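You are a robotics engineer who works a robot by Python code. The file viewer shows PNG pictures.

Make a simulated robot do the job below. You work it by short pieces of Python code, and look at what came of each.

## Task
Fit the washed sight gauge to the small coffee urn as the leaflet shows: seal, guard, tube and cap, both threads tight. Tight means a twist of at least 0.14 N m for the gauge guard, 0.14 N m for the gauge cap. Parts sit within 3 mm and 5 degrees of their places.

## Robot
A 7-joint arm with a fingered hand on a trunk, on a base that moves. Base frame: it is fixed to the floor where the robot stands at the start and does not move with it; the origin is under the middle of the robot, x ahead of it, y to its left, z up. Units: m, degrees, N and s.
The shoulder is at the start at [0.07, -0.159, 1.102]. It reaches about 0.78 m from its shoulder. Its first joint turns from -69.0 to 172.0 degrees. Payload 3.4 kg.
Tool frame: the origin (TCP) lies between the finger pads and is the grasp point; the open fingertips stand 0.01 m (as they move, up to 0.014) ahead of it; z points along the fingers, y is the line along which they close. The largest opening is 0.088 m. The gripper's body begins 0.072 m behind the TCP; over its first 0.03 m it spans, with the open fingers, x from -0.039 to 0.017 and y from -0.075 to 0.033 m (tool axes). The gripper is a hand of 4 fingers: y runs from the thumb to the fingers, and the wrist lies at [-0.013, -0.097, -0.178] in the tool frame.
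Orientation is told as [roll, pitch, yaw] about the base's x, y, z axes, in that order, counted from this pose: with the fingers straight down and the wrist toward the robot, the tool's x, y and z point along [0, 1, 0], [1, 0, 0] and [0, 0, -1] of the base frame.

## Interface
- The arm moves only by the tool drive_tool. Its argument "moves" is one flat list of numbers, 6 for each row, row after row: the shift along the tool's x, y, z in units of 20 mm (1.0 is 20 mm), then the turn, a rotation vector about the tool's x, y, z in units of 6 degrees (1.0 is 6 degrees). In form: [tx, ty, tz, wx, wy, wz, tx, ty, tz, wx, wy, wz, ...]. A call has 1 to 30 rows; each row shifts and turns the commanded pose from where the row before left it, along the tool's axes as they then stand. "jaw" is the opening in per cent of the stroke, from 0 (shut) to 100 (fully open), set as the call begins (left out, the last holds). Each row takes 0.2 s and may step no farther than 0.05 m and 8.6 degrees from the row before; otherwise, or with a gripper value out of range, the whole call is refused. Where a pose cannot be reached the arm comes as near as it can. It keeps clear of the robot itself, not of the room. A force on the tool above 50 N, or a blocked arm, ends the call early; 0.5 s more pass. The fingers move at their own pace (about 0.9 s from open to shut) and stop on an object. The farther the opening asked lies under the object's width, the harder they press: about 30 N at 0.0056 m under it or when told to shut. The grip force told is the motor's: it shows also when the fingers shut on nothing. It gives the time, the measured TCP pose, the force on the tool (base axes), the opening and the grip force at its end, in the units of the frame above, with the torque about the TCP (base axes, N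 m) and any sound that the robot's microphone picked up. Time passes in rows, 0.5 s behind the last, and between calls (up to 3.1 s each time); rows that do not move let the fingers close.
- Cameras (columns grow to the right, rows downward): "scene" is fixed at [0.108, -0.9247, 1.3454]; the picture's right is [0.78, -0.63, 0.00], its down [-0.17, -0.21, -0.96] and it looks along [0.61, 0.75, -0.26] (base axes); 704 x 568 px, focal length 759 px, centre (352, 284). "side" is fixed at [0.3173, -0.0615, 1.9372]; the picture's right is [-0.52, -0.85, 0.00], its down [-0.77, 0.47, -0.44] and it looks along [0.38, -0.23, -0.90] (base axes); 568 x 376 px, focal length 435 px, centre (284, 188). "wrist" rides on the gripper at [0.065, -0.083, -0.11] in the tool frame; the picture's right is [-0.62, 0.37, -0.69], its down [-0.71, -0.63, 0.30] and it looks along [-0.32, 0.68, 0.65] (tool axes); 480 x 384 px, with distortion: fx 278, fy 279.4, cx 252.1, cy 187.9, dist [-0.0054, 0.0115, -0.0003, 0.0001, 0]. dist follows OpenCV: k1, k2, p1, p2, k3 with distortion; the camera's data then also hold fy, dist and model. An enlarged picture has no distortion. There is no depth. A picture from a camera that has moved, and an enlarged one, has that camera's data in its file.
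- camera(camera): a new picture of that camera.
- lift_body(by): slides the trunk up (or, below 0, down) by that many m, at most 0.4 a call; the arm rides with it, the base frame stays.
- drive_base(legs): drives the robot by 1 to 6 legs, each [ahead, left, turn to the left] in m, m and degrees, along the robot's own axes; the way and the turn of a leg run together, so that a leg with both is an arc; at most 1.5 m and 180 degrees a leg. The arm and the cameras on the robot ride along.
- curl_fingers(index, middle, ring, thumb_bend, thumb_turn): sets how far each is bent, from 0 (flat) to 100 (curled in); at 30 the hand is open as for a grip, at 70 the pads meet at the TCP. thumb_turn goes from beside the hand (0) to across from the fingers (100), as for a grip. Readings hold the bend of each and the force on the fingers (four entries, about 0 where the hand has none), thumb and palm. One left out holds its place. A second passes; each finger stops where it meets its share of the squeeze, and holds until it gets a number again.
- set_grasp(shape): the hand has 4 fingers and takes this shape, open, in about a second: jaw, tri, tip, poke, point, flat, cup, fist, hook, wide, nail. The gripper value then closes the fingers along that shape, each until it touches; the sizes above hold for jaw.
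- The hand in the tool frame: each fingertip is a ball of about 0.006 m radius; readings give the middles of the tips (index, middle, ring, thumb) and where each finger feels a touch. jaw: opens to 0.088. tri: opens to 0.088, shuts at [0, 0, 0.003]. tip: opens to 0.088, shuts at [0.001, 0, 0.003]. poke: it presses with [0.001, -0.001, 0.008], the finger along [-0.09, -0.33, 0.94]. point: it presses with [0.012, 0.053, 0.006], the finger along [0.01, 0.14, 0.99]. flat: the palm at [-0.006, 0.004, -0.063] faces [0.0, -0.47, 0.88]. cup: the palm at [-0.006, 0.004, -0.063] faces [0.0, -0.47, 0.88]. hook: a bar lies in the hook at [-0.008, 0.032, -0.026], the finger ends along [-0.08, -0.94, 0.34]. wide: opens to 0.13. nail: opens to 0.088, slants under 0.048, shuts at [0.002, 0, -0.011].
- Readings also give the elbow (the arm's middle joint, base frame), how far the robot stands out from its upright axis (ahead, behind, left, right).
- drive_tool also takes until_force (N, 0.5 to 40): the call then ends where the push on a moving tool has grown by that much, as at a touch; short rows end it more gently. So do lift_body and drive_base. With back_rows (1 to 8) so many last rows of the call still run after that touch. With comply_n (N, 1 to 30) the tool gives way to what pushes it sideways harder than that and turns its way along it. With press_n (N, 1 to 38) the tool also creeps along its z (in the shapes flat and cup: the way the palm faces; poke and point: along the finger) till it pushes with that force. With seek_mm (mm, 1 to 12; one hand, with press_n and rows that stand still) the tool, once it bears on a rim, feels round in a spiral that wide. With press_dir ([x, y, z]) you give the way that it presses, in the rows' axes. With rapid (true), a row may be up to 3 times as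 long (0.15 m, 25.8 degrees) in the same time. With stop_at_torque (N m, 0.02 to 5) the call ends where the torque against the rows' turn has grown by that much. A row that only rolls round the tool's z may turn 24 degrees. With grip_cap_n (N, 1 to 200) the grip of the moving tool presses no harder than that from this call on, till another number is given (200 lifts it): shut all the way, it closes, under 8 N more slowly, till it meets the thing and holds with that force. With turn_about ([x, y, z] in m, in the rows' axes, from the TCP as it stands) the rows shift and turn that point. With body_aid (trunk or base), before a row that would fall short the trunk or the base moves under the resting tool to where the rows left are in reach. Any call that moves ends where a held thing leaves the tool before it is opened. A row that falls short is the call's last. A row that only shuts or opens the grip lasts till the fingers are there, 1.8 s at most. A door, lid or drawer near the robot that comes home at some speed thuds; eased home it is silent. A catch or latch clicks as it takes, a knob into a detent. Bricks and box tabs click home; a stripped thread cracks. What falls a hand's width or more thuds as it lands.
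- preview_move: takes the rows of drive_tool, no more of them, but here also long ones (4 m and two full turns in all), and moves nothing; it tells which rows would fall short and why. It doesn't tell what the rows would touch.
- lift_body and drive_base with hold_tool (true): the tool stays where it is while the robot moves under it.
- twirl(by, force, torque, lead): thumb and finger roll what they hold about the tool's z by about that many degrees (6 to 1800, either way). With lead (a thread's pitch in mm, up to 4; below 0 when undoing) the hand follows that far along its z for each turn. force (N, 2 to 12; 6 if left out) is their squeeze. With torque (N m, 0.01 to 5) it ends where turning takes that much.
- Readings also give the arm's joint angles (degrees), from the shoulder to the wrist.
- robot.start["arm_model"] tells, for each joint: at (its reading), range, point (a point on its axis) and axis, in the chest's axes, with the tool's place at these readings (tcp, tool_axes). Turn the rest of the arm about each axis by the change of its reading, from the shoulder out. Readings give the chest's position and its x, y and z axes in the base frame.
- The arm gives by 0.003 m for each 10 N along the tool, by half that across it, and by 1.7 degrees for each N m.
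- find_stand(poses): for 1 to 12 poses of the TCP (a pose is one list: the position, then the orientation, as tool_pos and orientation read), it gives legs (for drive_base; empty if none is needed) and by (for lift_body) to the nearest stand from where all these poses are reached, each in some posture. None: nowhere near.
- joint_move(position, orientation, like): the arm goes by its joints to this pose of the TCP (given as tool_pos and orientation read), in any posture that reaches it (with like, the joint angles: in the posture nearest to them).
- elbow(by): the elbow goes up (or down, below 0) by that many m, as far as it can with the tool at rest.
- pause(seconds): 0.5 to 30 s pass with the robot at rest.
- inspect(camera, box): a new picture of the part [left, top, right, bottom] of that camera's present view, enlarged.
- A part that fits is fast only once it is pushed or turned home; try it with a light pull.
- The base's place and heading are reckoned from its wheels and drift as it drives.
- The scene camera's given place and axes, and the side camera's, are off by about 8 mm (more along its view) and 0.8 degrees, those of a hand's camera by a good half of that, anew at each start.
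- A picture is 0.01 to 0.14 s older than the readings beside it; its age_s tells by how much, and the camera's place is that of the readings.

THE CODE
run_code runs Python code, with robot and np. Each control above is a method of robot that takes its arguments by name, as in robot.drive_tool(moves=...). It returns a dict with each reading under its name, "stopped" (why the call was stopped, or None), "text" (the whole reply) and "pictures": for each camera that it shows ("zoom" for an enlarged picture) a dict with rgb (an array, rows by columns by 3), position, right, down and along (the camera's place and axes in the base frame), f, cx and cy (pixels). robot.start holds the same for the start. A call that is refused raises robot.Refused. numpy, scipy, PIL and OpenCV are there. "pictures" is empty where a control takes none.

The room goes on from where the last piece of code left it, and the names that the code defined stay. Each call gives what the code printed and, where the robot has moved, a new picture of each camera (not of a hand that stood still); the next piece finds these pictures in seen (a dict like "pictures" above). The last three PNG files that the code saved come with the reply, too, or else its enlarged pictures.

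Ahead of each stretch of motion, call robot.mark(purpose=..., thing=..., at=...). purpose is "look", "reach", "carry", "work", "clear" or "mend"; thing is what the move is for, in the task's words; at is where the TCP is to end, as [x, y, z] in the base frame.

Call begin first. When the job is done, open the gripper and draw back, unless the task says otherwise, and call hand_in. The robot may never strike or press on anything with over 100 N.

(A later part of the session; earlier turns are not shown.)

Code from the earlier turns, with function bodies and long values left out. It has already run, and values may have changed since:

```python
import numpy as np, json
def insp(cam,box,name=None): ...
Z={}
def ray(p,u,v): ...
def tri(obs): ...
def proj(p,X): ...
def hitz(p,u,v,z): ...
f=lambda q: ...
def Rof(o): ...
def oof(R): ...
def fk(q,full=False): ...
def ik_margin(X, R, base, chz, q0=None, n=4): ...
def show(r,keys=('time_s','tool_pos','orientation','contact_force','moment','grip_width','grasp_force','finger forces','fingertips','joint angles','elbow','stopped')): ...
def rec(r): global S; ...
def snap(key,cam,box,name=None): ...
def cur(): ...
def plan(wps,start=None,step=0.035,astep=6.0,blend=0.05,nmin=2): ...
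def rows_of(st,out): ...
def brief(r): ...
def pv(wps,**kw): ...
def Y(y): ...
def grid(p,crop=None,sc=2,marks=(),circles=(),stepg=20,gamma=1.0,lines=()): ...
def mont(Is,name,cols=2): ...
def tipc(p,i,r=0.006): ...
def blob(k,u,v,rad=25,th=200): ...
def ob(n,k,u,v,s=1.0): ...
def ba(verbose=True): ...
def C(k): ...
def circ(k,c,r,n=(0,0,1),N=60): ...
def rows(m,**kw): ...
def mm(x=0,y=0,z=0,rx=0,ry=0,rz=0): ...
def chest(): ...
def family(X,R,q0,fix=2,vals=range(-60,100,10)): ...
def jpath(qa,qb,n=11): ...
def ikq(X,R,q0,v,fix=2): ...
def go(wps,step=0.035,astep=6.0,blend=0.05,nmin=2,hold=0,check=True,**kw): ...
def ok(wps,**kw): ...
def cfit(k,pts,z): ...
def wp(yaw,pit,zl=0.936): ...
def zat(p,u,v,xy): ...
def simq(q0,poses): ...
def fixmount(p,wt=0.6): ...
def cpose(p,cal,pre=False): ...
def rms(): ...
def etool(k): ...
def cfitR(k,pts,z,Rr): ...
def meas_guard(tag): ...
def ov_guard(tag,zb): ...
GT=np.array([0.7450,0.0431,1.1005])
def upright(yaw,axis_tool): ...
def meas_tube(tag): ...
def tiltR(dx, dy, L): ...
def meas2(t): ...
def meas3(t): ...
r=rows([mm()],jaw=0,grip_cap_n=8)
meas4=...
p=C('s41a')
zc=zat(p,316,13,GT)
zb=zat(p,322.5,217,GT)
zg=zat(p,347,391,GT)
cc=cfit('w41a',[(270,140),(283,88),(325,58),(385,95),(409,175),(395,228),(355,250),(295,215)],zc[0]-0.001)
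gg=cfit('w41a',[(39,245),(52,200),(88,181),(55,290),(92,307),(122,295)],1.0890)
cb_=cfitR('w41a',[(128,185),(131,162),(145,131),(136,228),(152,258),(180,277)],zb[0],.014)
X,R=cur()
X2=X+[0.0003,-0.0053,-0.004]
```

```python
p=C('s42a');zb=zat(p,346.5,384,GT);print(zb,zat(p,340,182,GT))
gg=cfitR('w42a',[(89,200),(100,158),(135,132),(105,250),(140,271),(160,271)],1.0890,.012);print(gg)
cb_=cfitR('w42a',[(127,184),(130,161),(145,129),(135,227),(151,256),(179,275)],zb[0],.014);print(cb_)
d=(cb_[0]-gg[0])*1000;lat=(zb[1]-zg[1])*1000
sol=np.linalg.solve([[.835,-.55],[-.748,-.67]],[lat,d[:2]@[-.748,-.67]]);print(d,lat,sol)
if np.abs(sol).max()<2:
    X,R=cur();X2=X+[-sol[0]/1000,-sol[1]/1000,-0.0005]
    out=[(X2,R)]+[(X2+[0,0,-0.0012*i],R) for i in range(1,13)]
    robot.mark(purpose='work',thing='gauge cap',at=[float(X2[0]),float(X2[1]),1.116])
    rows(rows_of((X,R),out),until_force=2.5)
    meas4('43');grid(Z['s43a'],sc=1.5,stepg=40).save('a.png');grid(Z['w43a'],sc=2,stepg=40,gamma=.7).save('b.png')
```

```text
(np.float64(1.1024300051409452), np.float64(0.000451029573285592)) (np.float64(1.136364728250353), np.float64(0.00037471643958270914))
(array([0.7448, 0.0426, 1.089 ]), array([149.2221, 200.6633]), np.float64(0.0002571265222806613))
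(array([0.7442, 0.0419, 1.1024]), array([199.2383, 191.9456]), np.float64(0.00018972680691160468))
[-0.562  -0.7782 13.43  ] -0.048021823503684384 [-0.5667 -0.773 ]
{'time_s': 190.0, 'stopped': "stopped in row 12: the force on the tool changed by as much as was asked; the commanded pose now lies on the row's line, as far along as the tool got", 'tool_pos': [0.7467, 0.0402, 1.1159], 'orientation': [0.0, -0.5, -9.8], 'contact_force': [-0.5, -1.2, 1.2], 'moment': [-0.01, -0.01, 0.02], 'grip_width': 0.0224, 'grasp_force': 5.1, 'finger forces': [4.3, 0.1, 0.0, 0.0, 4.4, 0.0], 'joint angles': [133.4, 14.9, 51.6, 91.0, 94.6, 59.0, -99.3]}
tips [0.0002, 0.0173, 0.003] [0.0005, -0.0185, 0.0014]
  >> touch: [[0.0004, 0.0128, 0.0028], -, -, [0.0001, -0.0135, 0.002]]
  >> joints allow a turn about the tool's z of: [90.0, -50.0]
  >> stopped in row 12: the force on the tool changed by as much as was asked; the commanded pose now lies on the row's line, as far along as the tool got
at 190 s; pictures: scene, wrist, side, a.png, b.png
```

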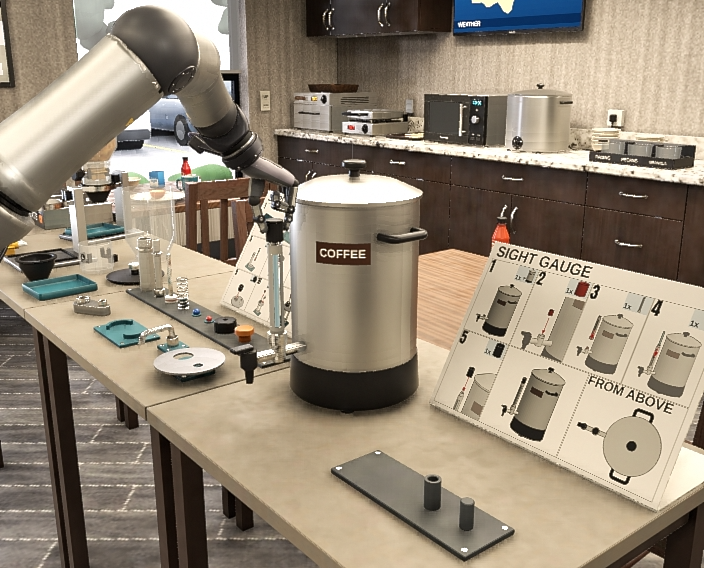

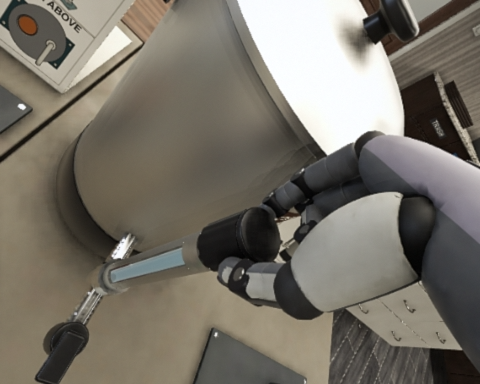

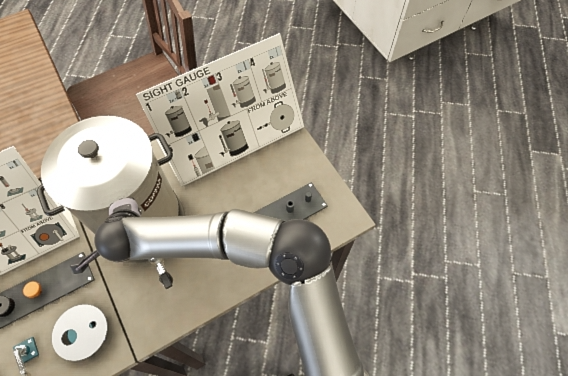

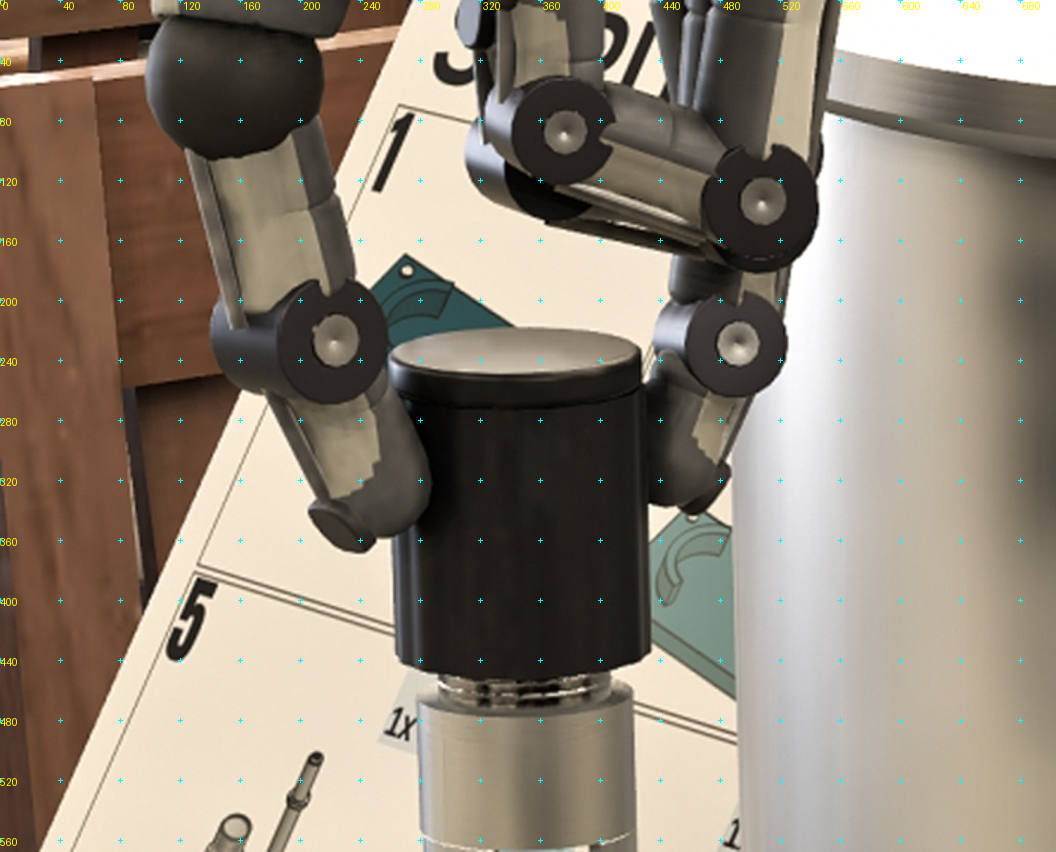

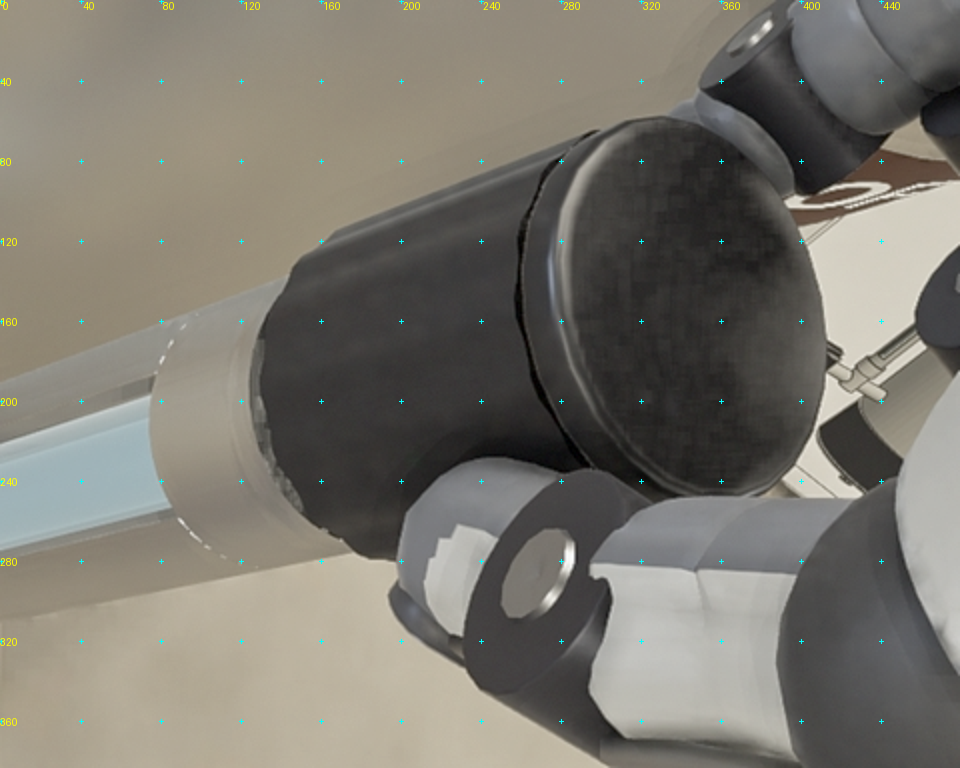

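```python
robot.mark(purpose='work',thing='gauge cap',at=[0.7467,0.0402,1.1115])
r=rec(robot.twirl(by=800,force=7,torque=0.07,lead=2));brief(r)
meas4('44');grid(Z['s44a'],sc=1.5,stepg=40).save('a.png');grid(Z['w44a'],sc=2,stepg=40,gamma=.7).save('b.png')
```

```text
{'time_s': 233.8, 'stopped': None, 'tool_pos': [0.7458, 0.0405, 1.1108], 'orientation': [-0.5, -0.2, -9.7], 'contact_force': [0.3, 0.0, -0.8], 'moment': [-0.04, -0.03, 0.01], 'grip_width': 0.0288, 'grasp_force': 0.1, 'finger forces': [0.0, 0.0, 0.0, 0.1, 0.0, 0.0], 'joint angles': [133.0, 14.7, 51.4, 91.0, 94.5, 59.0, -99.2]}
tips [0.0058, 0.0203, 0.0039] [-0.0054, -0.0225, 0.0031]
  >> fingers rolled: 798.0
  >> strokes: 22
at 234 s; pictures: scene, wrist, side, a.png, b.png
```

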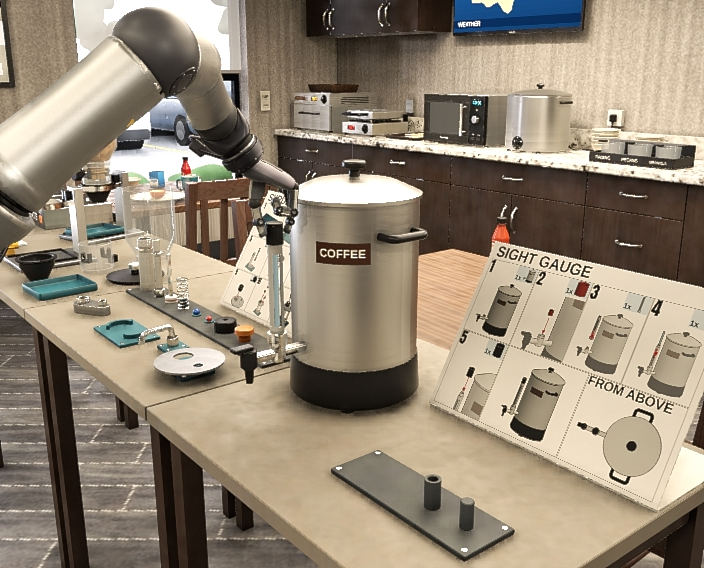

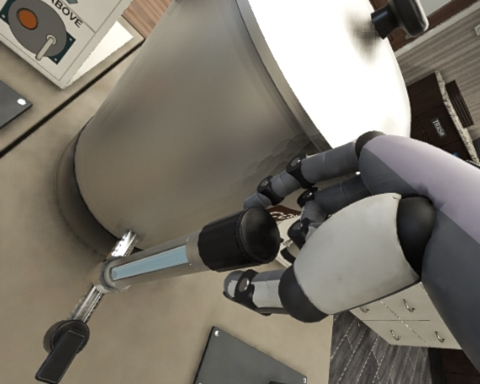

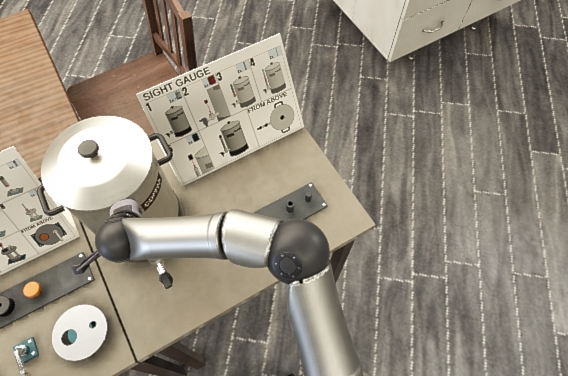

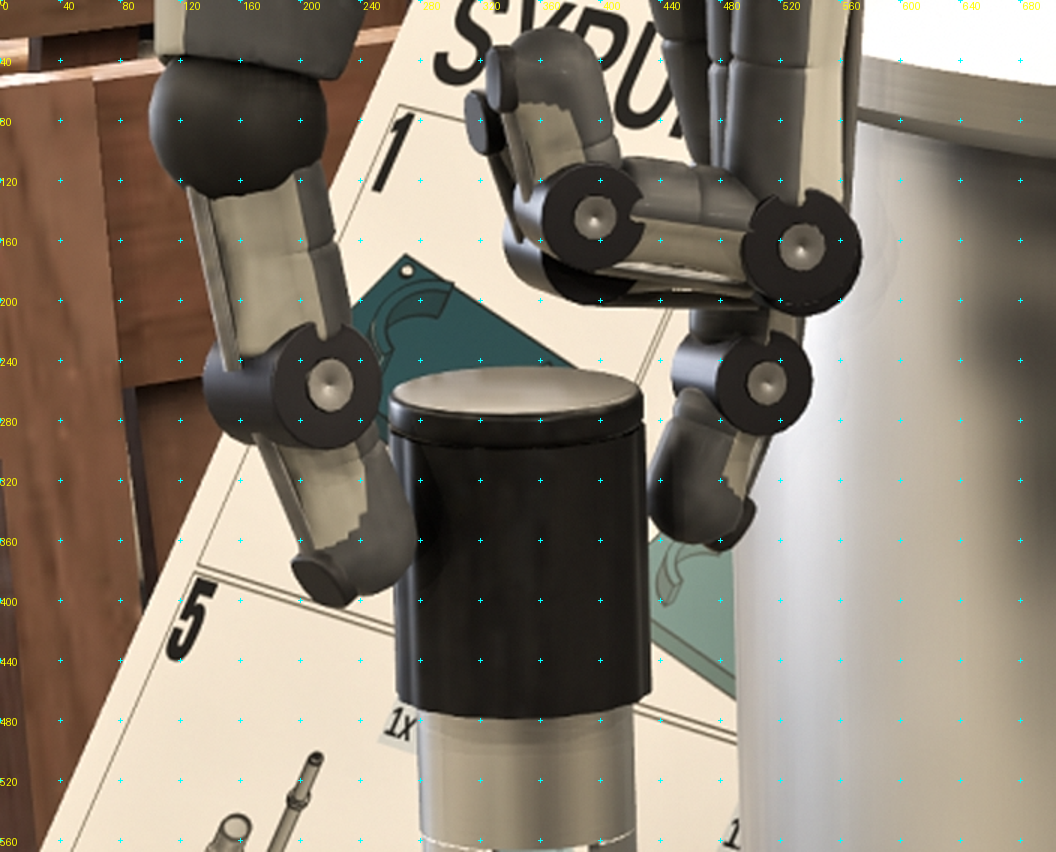

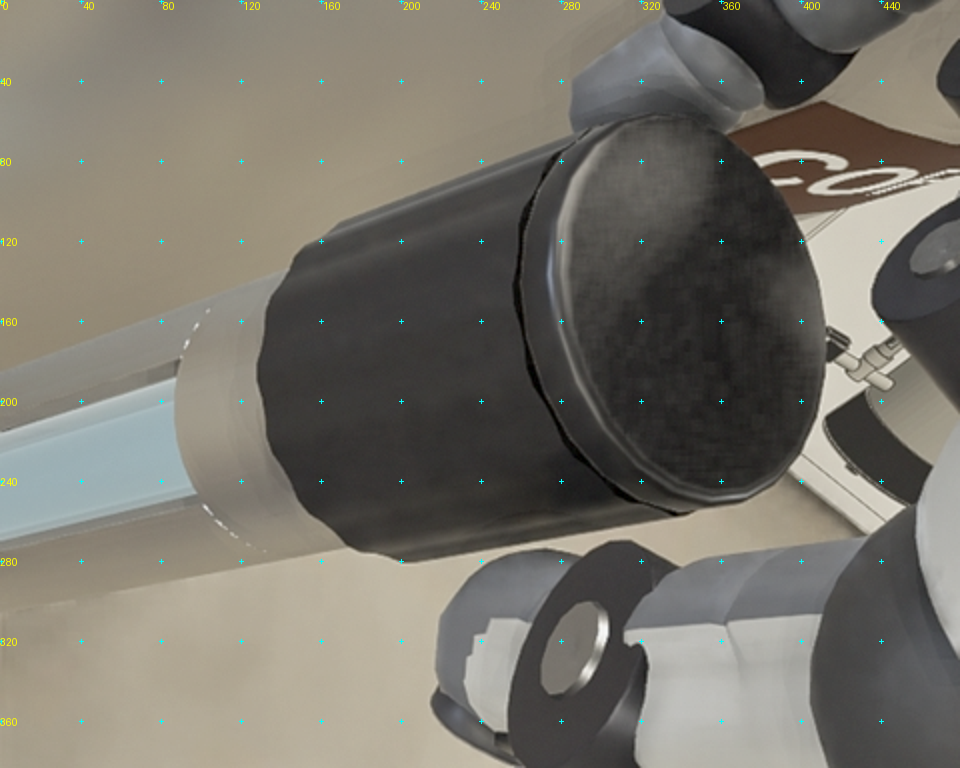

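```python
robot.mark(purpose='work',thing='gauge cap',at=[0.7458,0.0408,1.111])
r=rows([mm(0.4,0,0),mm(),mm(),mm()],jaw=0,grip_cap_n=22)
if min(r['finger forces'][0],r['finger forces'][4])>12:
    m=[mm(z=0.015,rz=3)]*20
    print(robot.preview_move(moves=[float(v) for v in np.ravel(m)])['text'][:50])
    r=rows(m,stop_at_torque=0.18)
    for i in range(2):
        r=rec(robot.pause(seconds=0.5));print(r['moment'],r['contact_force'],r['orientation'],r['finger forces'])
meas4('45');grid(Z['s45a'],sc=1.5,stepg=40).save('a.png');grid(Z['w45a'],sc=2,stepg=40,gamma=.7).save('b.png')
```

```text
{'time_s': 235.3, 'stopped': None, 'tool_pos': [0.7457, 0.0406, 1.1107], 'orientation': [-0.5, -0.2, -9.8], 'contact_force': [-1.6, -2.2, -0.4], 'moment': [0.0, 0.02, -0.04], 'grip_width': 0.0178, 'grasp_force': 22.6, 'finger forces': [20.6, 0.1, 0.0, 0.0, 21.6, 0.1], 'joint angles': [133.0, 14.5, 51.4, 90.9, 94.5, 59.0, -99.1]}
tips [0.001, 0.0168, 0.0049] [-0.0004, -0.0174, 0.0017]
  >> mean force: [-0.92, -1.04, -0.08]
  >> touch: [[0.001, 0.0131, 0.0032], -, -, [-0.0004, -0.014, 0.0022]]
  >> joints allow a turn about the tool's z of: [90.0, -50.0]
every row is in reach
fingertips at the last pose,
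{'time_s': 239.3, 'stopped': 'stopped in row 10: the torque grew by the amount asked; the commanded pose is now the measured one', 'tool_pos': [0.7432, 0.0373, 1.11], 'orientation': [0.0, 0.0, -37.3], 'contact_force': [-3.0, -3.1, 0.6], 'moment': [0.0, 0.01, 0.2], 'grip_width': 0.0178, 'grasp_force': 21.8, 'finger forces': [18.4, 0.0, 0.0, 0.1, 22.4, 0.0], 'joint angles': [132.3, 4.9, 49.4, 82.1, 101.4, 73.7, -78.5]}
tips [0.0017, 0.0156, 0.0029] [-0.0004, -0.0174, 0.0017]
  >> touch: [[0.0017, 0.0122, 0.003], -, -, [-0.0003, -0.0135, 0.002]]
  >> joints allow a turn about the tool's z of: [60.0, -80.0]
  >> stopped in row 10: the torque grew by the amount asked; the commanded pose is now the measured one
[-0.01, 0.01, 0.19] [-2.4, -3.2, 0.4] [-0.1, 0.0, -37.3] [18.4, 0.1, 0.0, 0.0, 22.3, 0.0]
[-0.03, 0.02, 0.21] [-3.5, -2.6, 0.8] [-0.1, 0.0, -37.3] [18.4, 0.0, 0.0, 0.0, 22.5, 0.1]
at 240 s; pictures: scene, wrist, side, a.png, b.png
```

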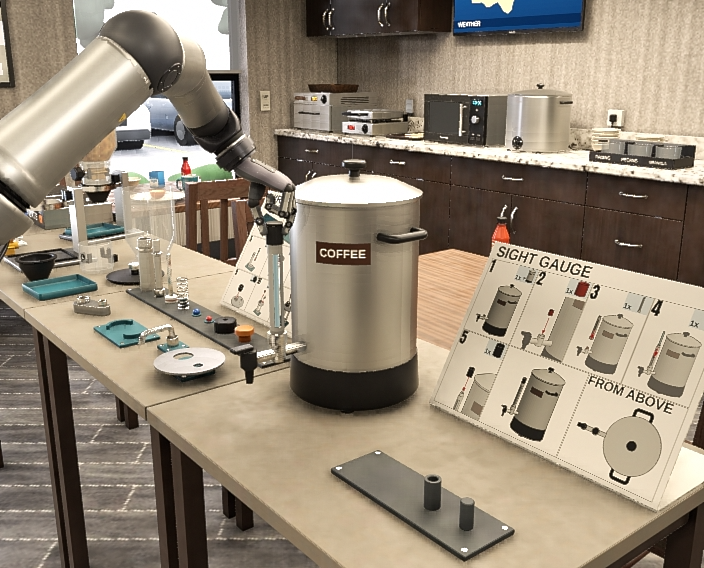

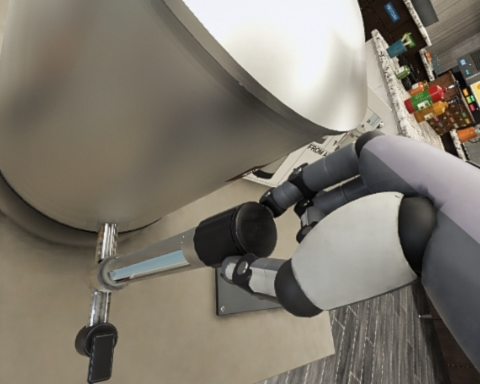

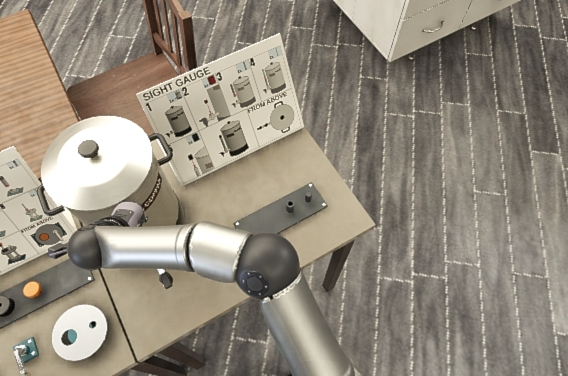

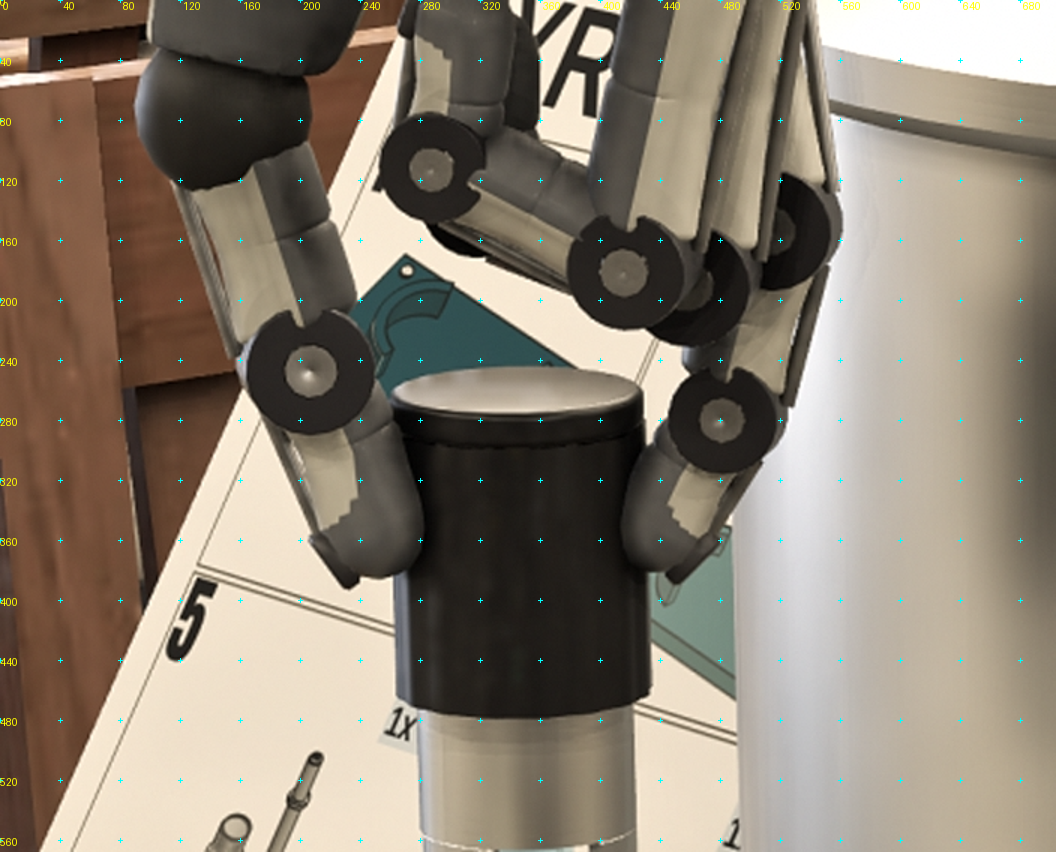

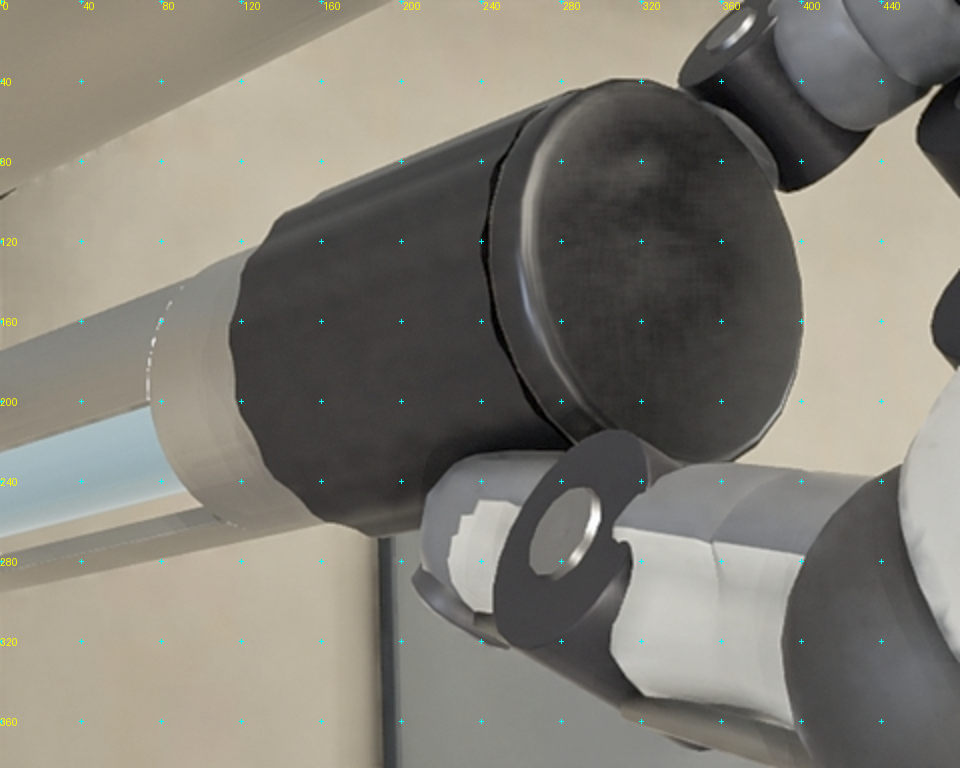

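```python
robot.mark(purpose='clear',thing='gauge cap',at=[0.62,-0.08,1.22])
rows([mm()],jaw=42)
X,R=cur()
go([(X+[-0.002,0,0.05],Y(-35)),([0.62,-0.08,1.22],Y(-15))],blend=0.015,step=0.028)
snap('sF','scene',[200,190,360,400],'a');snap('dF','side',[20,105,215,295],'b');snap('sF2','scene',[245,210,305,370]);snap('sF3','scene',[245,300,310,365]);snap('sF4','scene',[245,195,305,255])
mont([grid(Z[k],sc=1,stepg=40) for k in ('sF3','sF4')],'c')
```

```text
{'time_s': 242.2, 'stopped': None, 'tool_pos': [0.7451, 0.0403, 1.1099], 'orientation': [-0.1, 0.0, -37.3], 'contact_force': [0.0, 0.1, 0.0], 'moment': [-0.01, 0.04, -0.02], 'grip_width': 0.0367, 'grasp_force': 0.0, 'finger forces': [0.0, 0.0, 0.1, 0.0, 0.1, 0.0], 'joint angles': [132.3, 5.0, 49.4, 82.2, 101.4, 73.6, -78.4]}
tips [0.0, 0.0247, 0.0031] [-0.0003, -0.0247, 0.0027]
  >> mean force: [-0.98, -1.12, 0.49]
  >> joints allow a turn about the tool's z of: [60.0, -80.0]
{'time_s': 244.9, 'stopped': None, 'tool_pos': [0.6174, -0.0806, 1.2201], 'orientation': [0.0, -0.4, -14.8], 'contact_force': [-0.6, -0.3, -0.1], 'moment': [-0.01, 0.01, 0.0], 'grip_width': 0.0367, 'grasp_force': 0.1, 'finger forces': [0.0, 0.0, 0.0, 0.1, 0.0, 0.0], 'joint angles': [154.0, 47.0, 59.2, 117.9, 98.3, 81.2, -103.3]}
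tips [0.0, 0.0247, 0.0031] [-0.0003, -0.0247, 0.0027]
  >> joints allow a turn about the tool's z of: [130.0, -60.0]
at 245 s; pictures: scene, wrist, side, a.png, b.png, c.png
```

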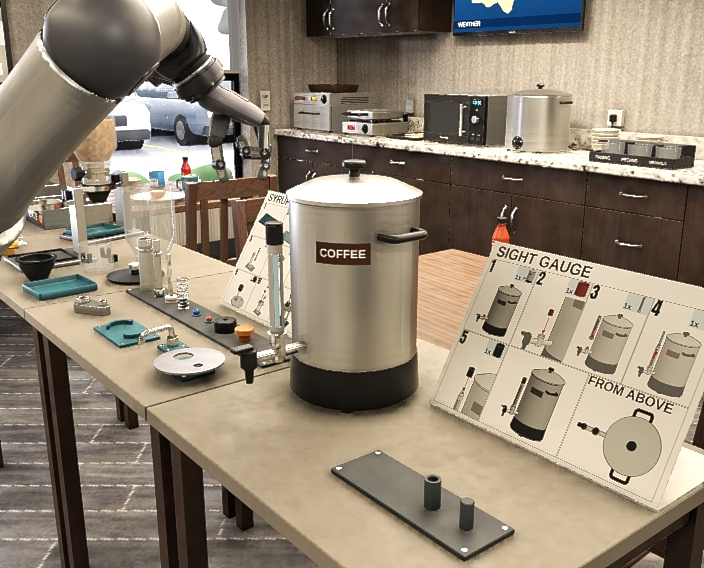

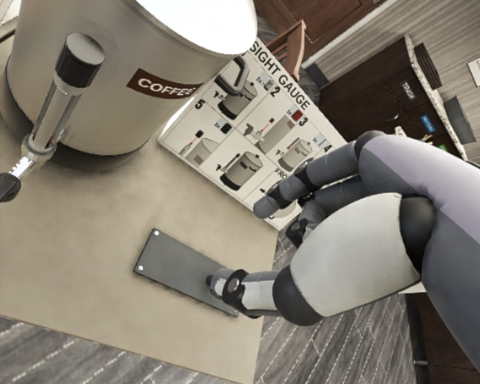

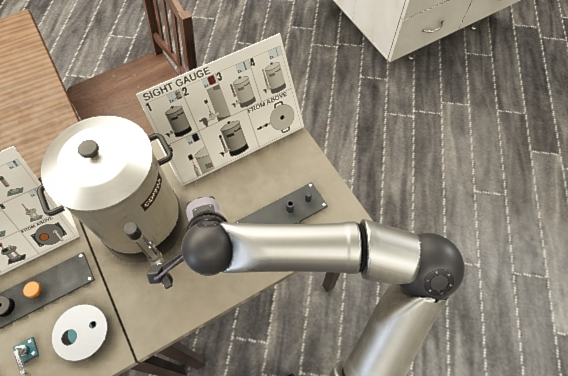

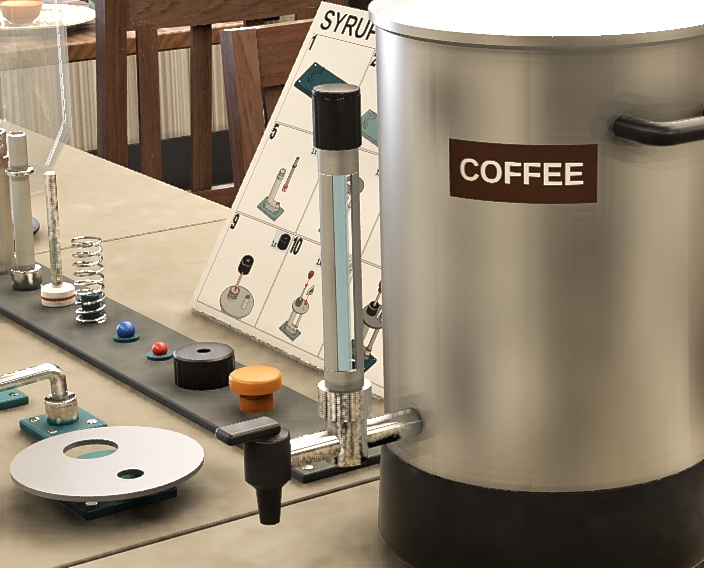

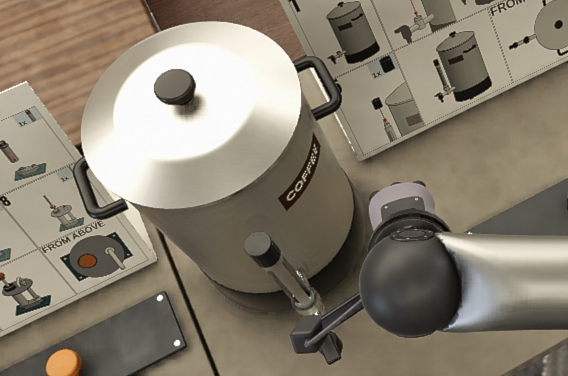

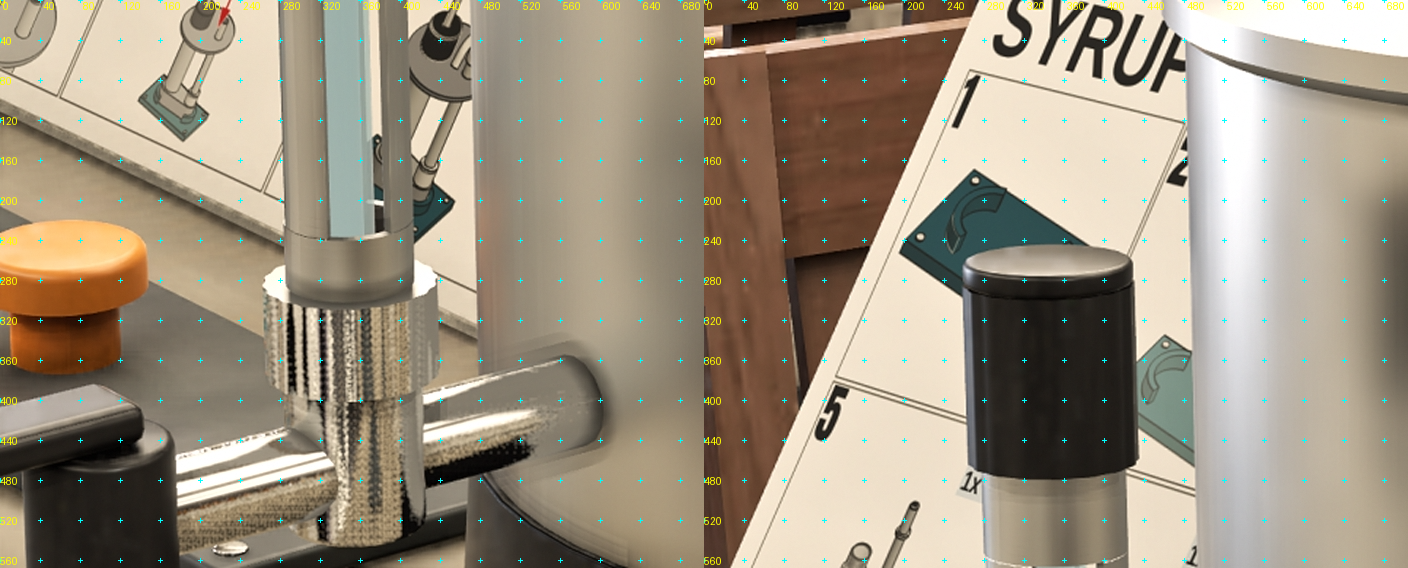

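Request:
hand_in()

```text
Handed in.
```

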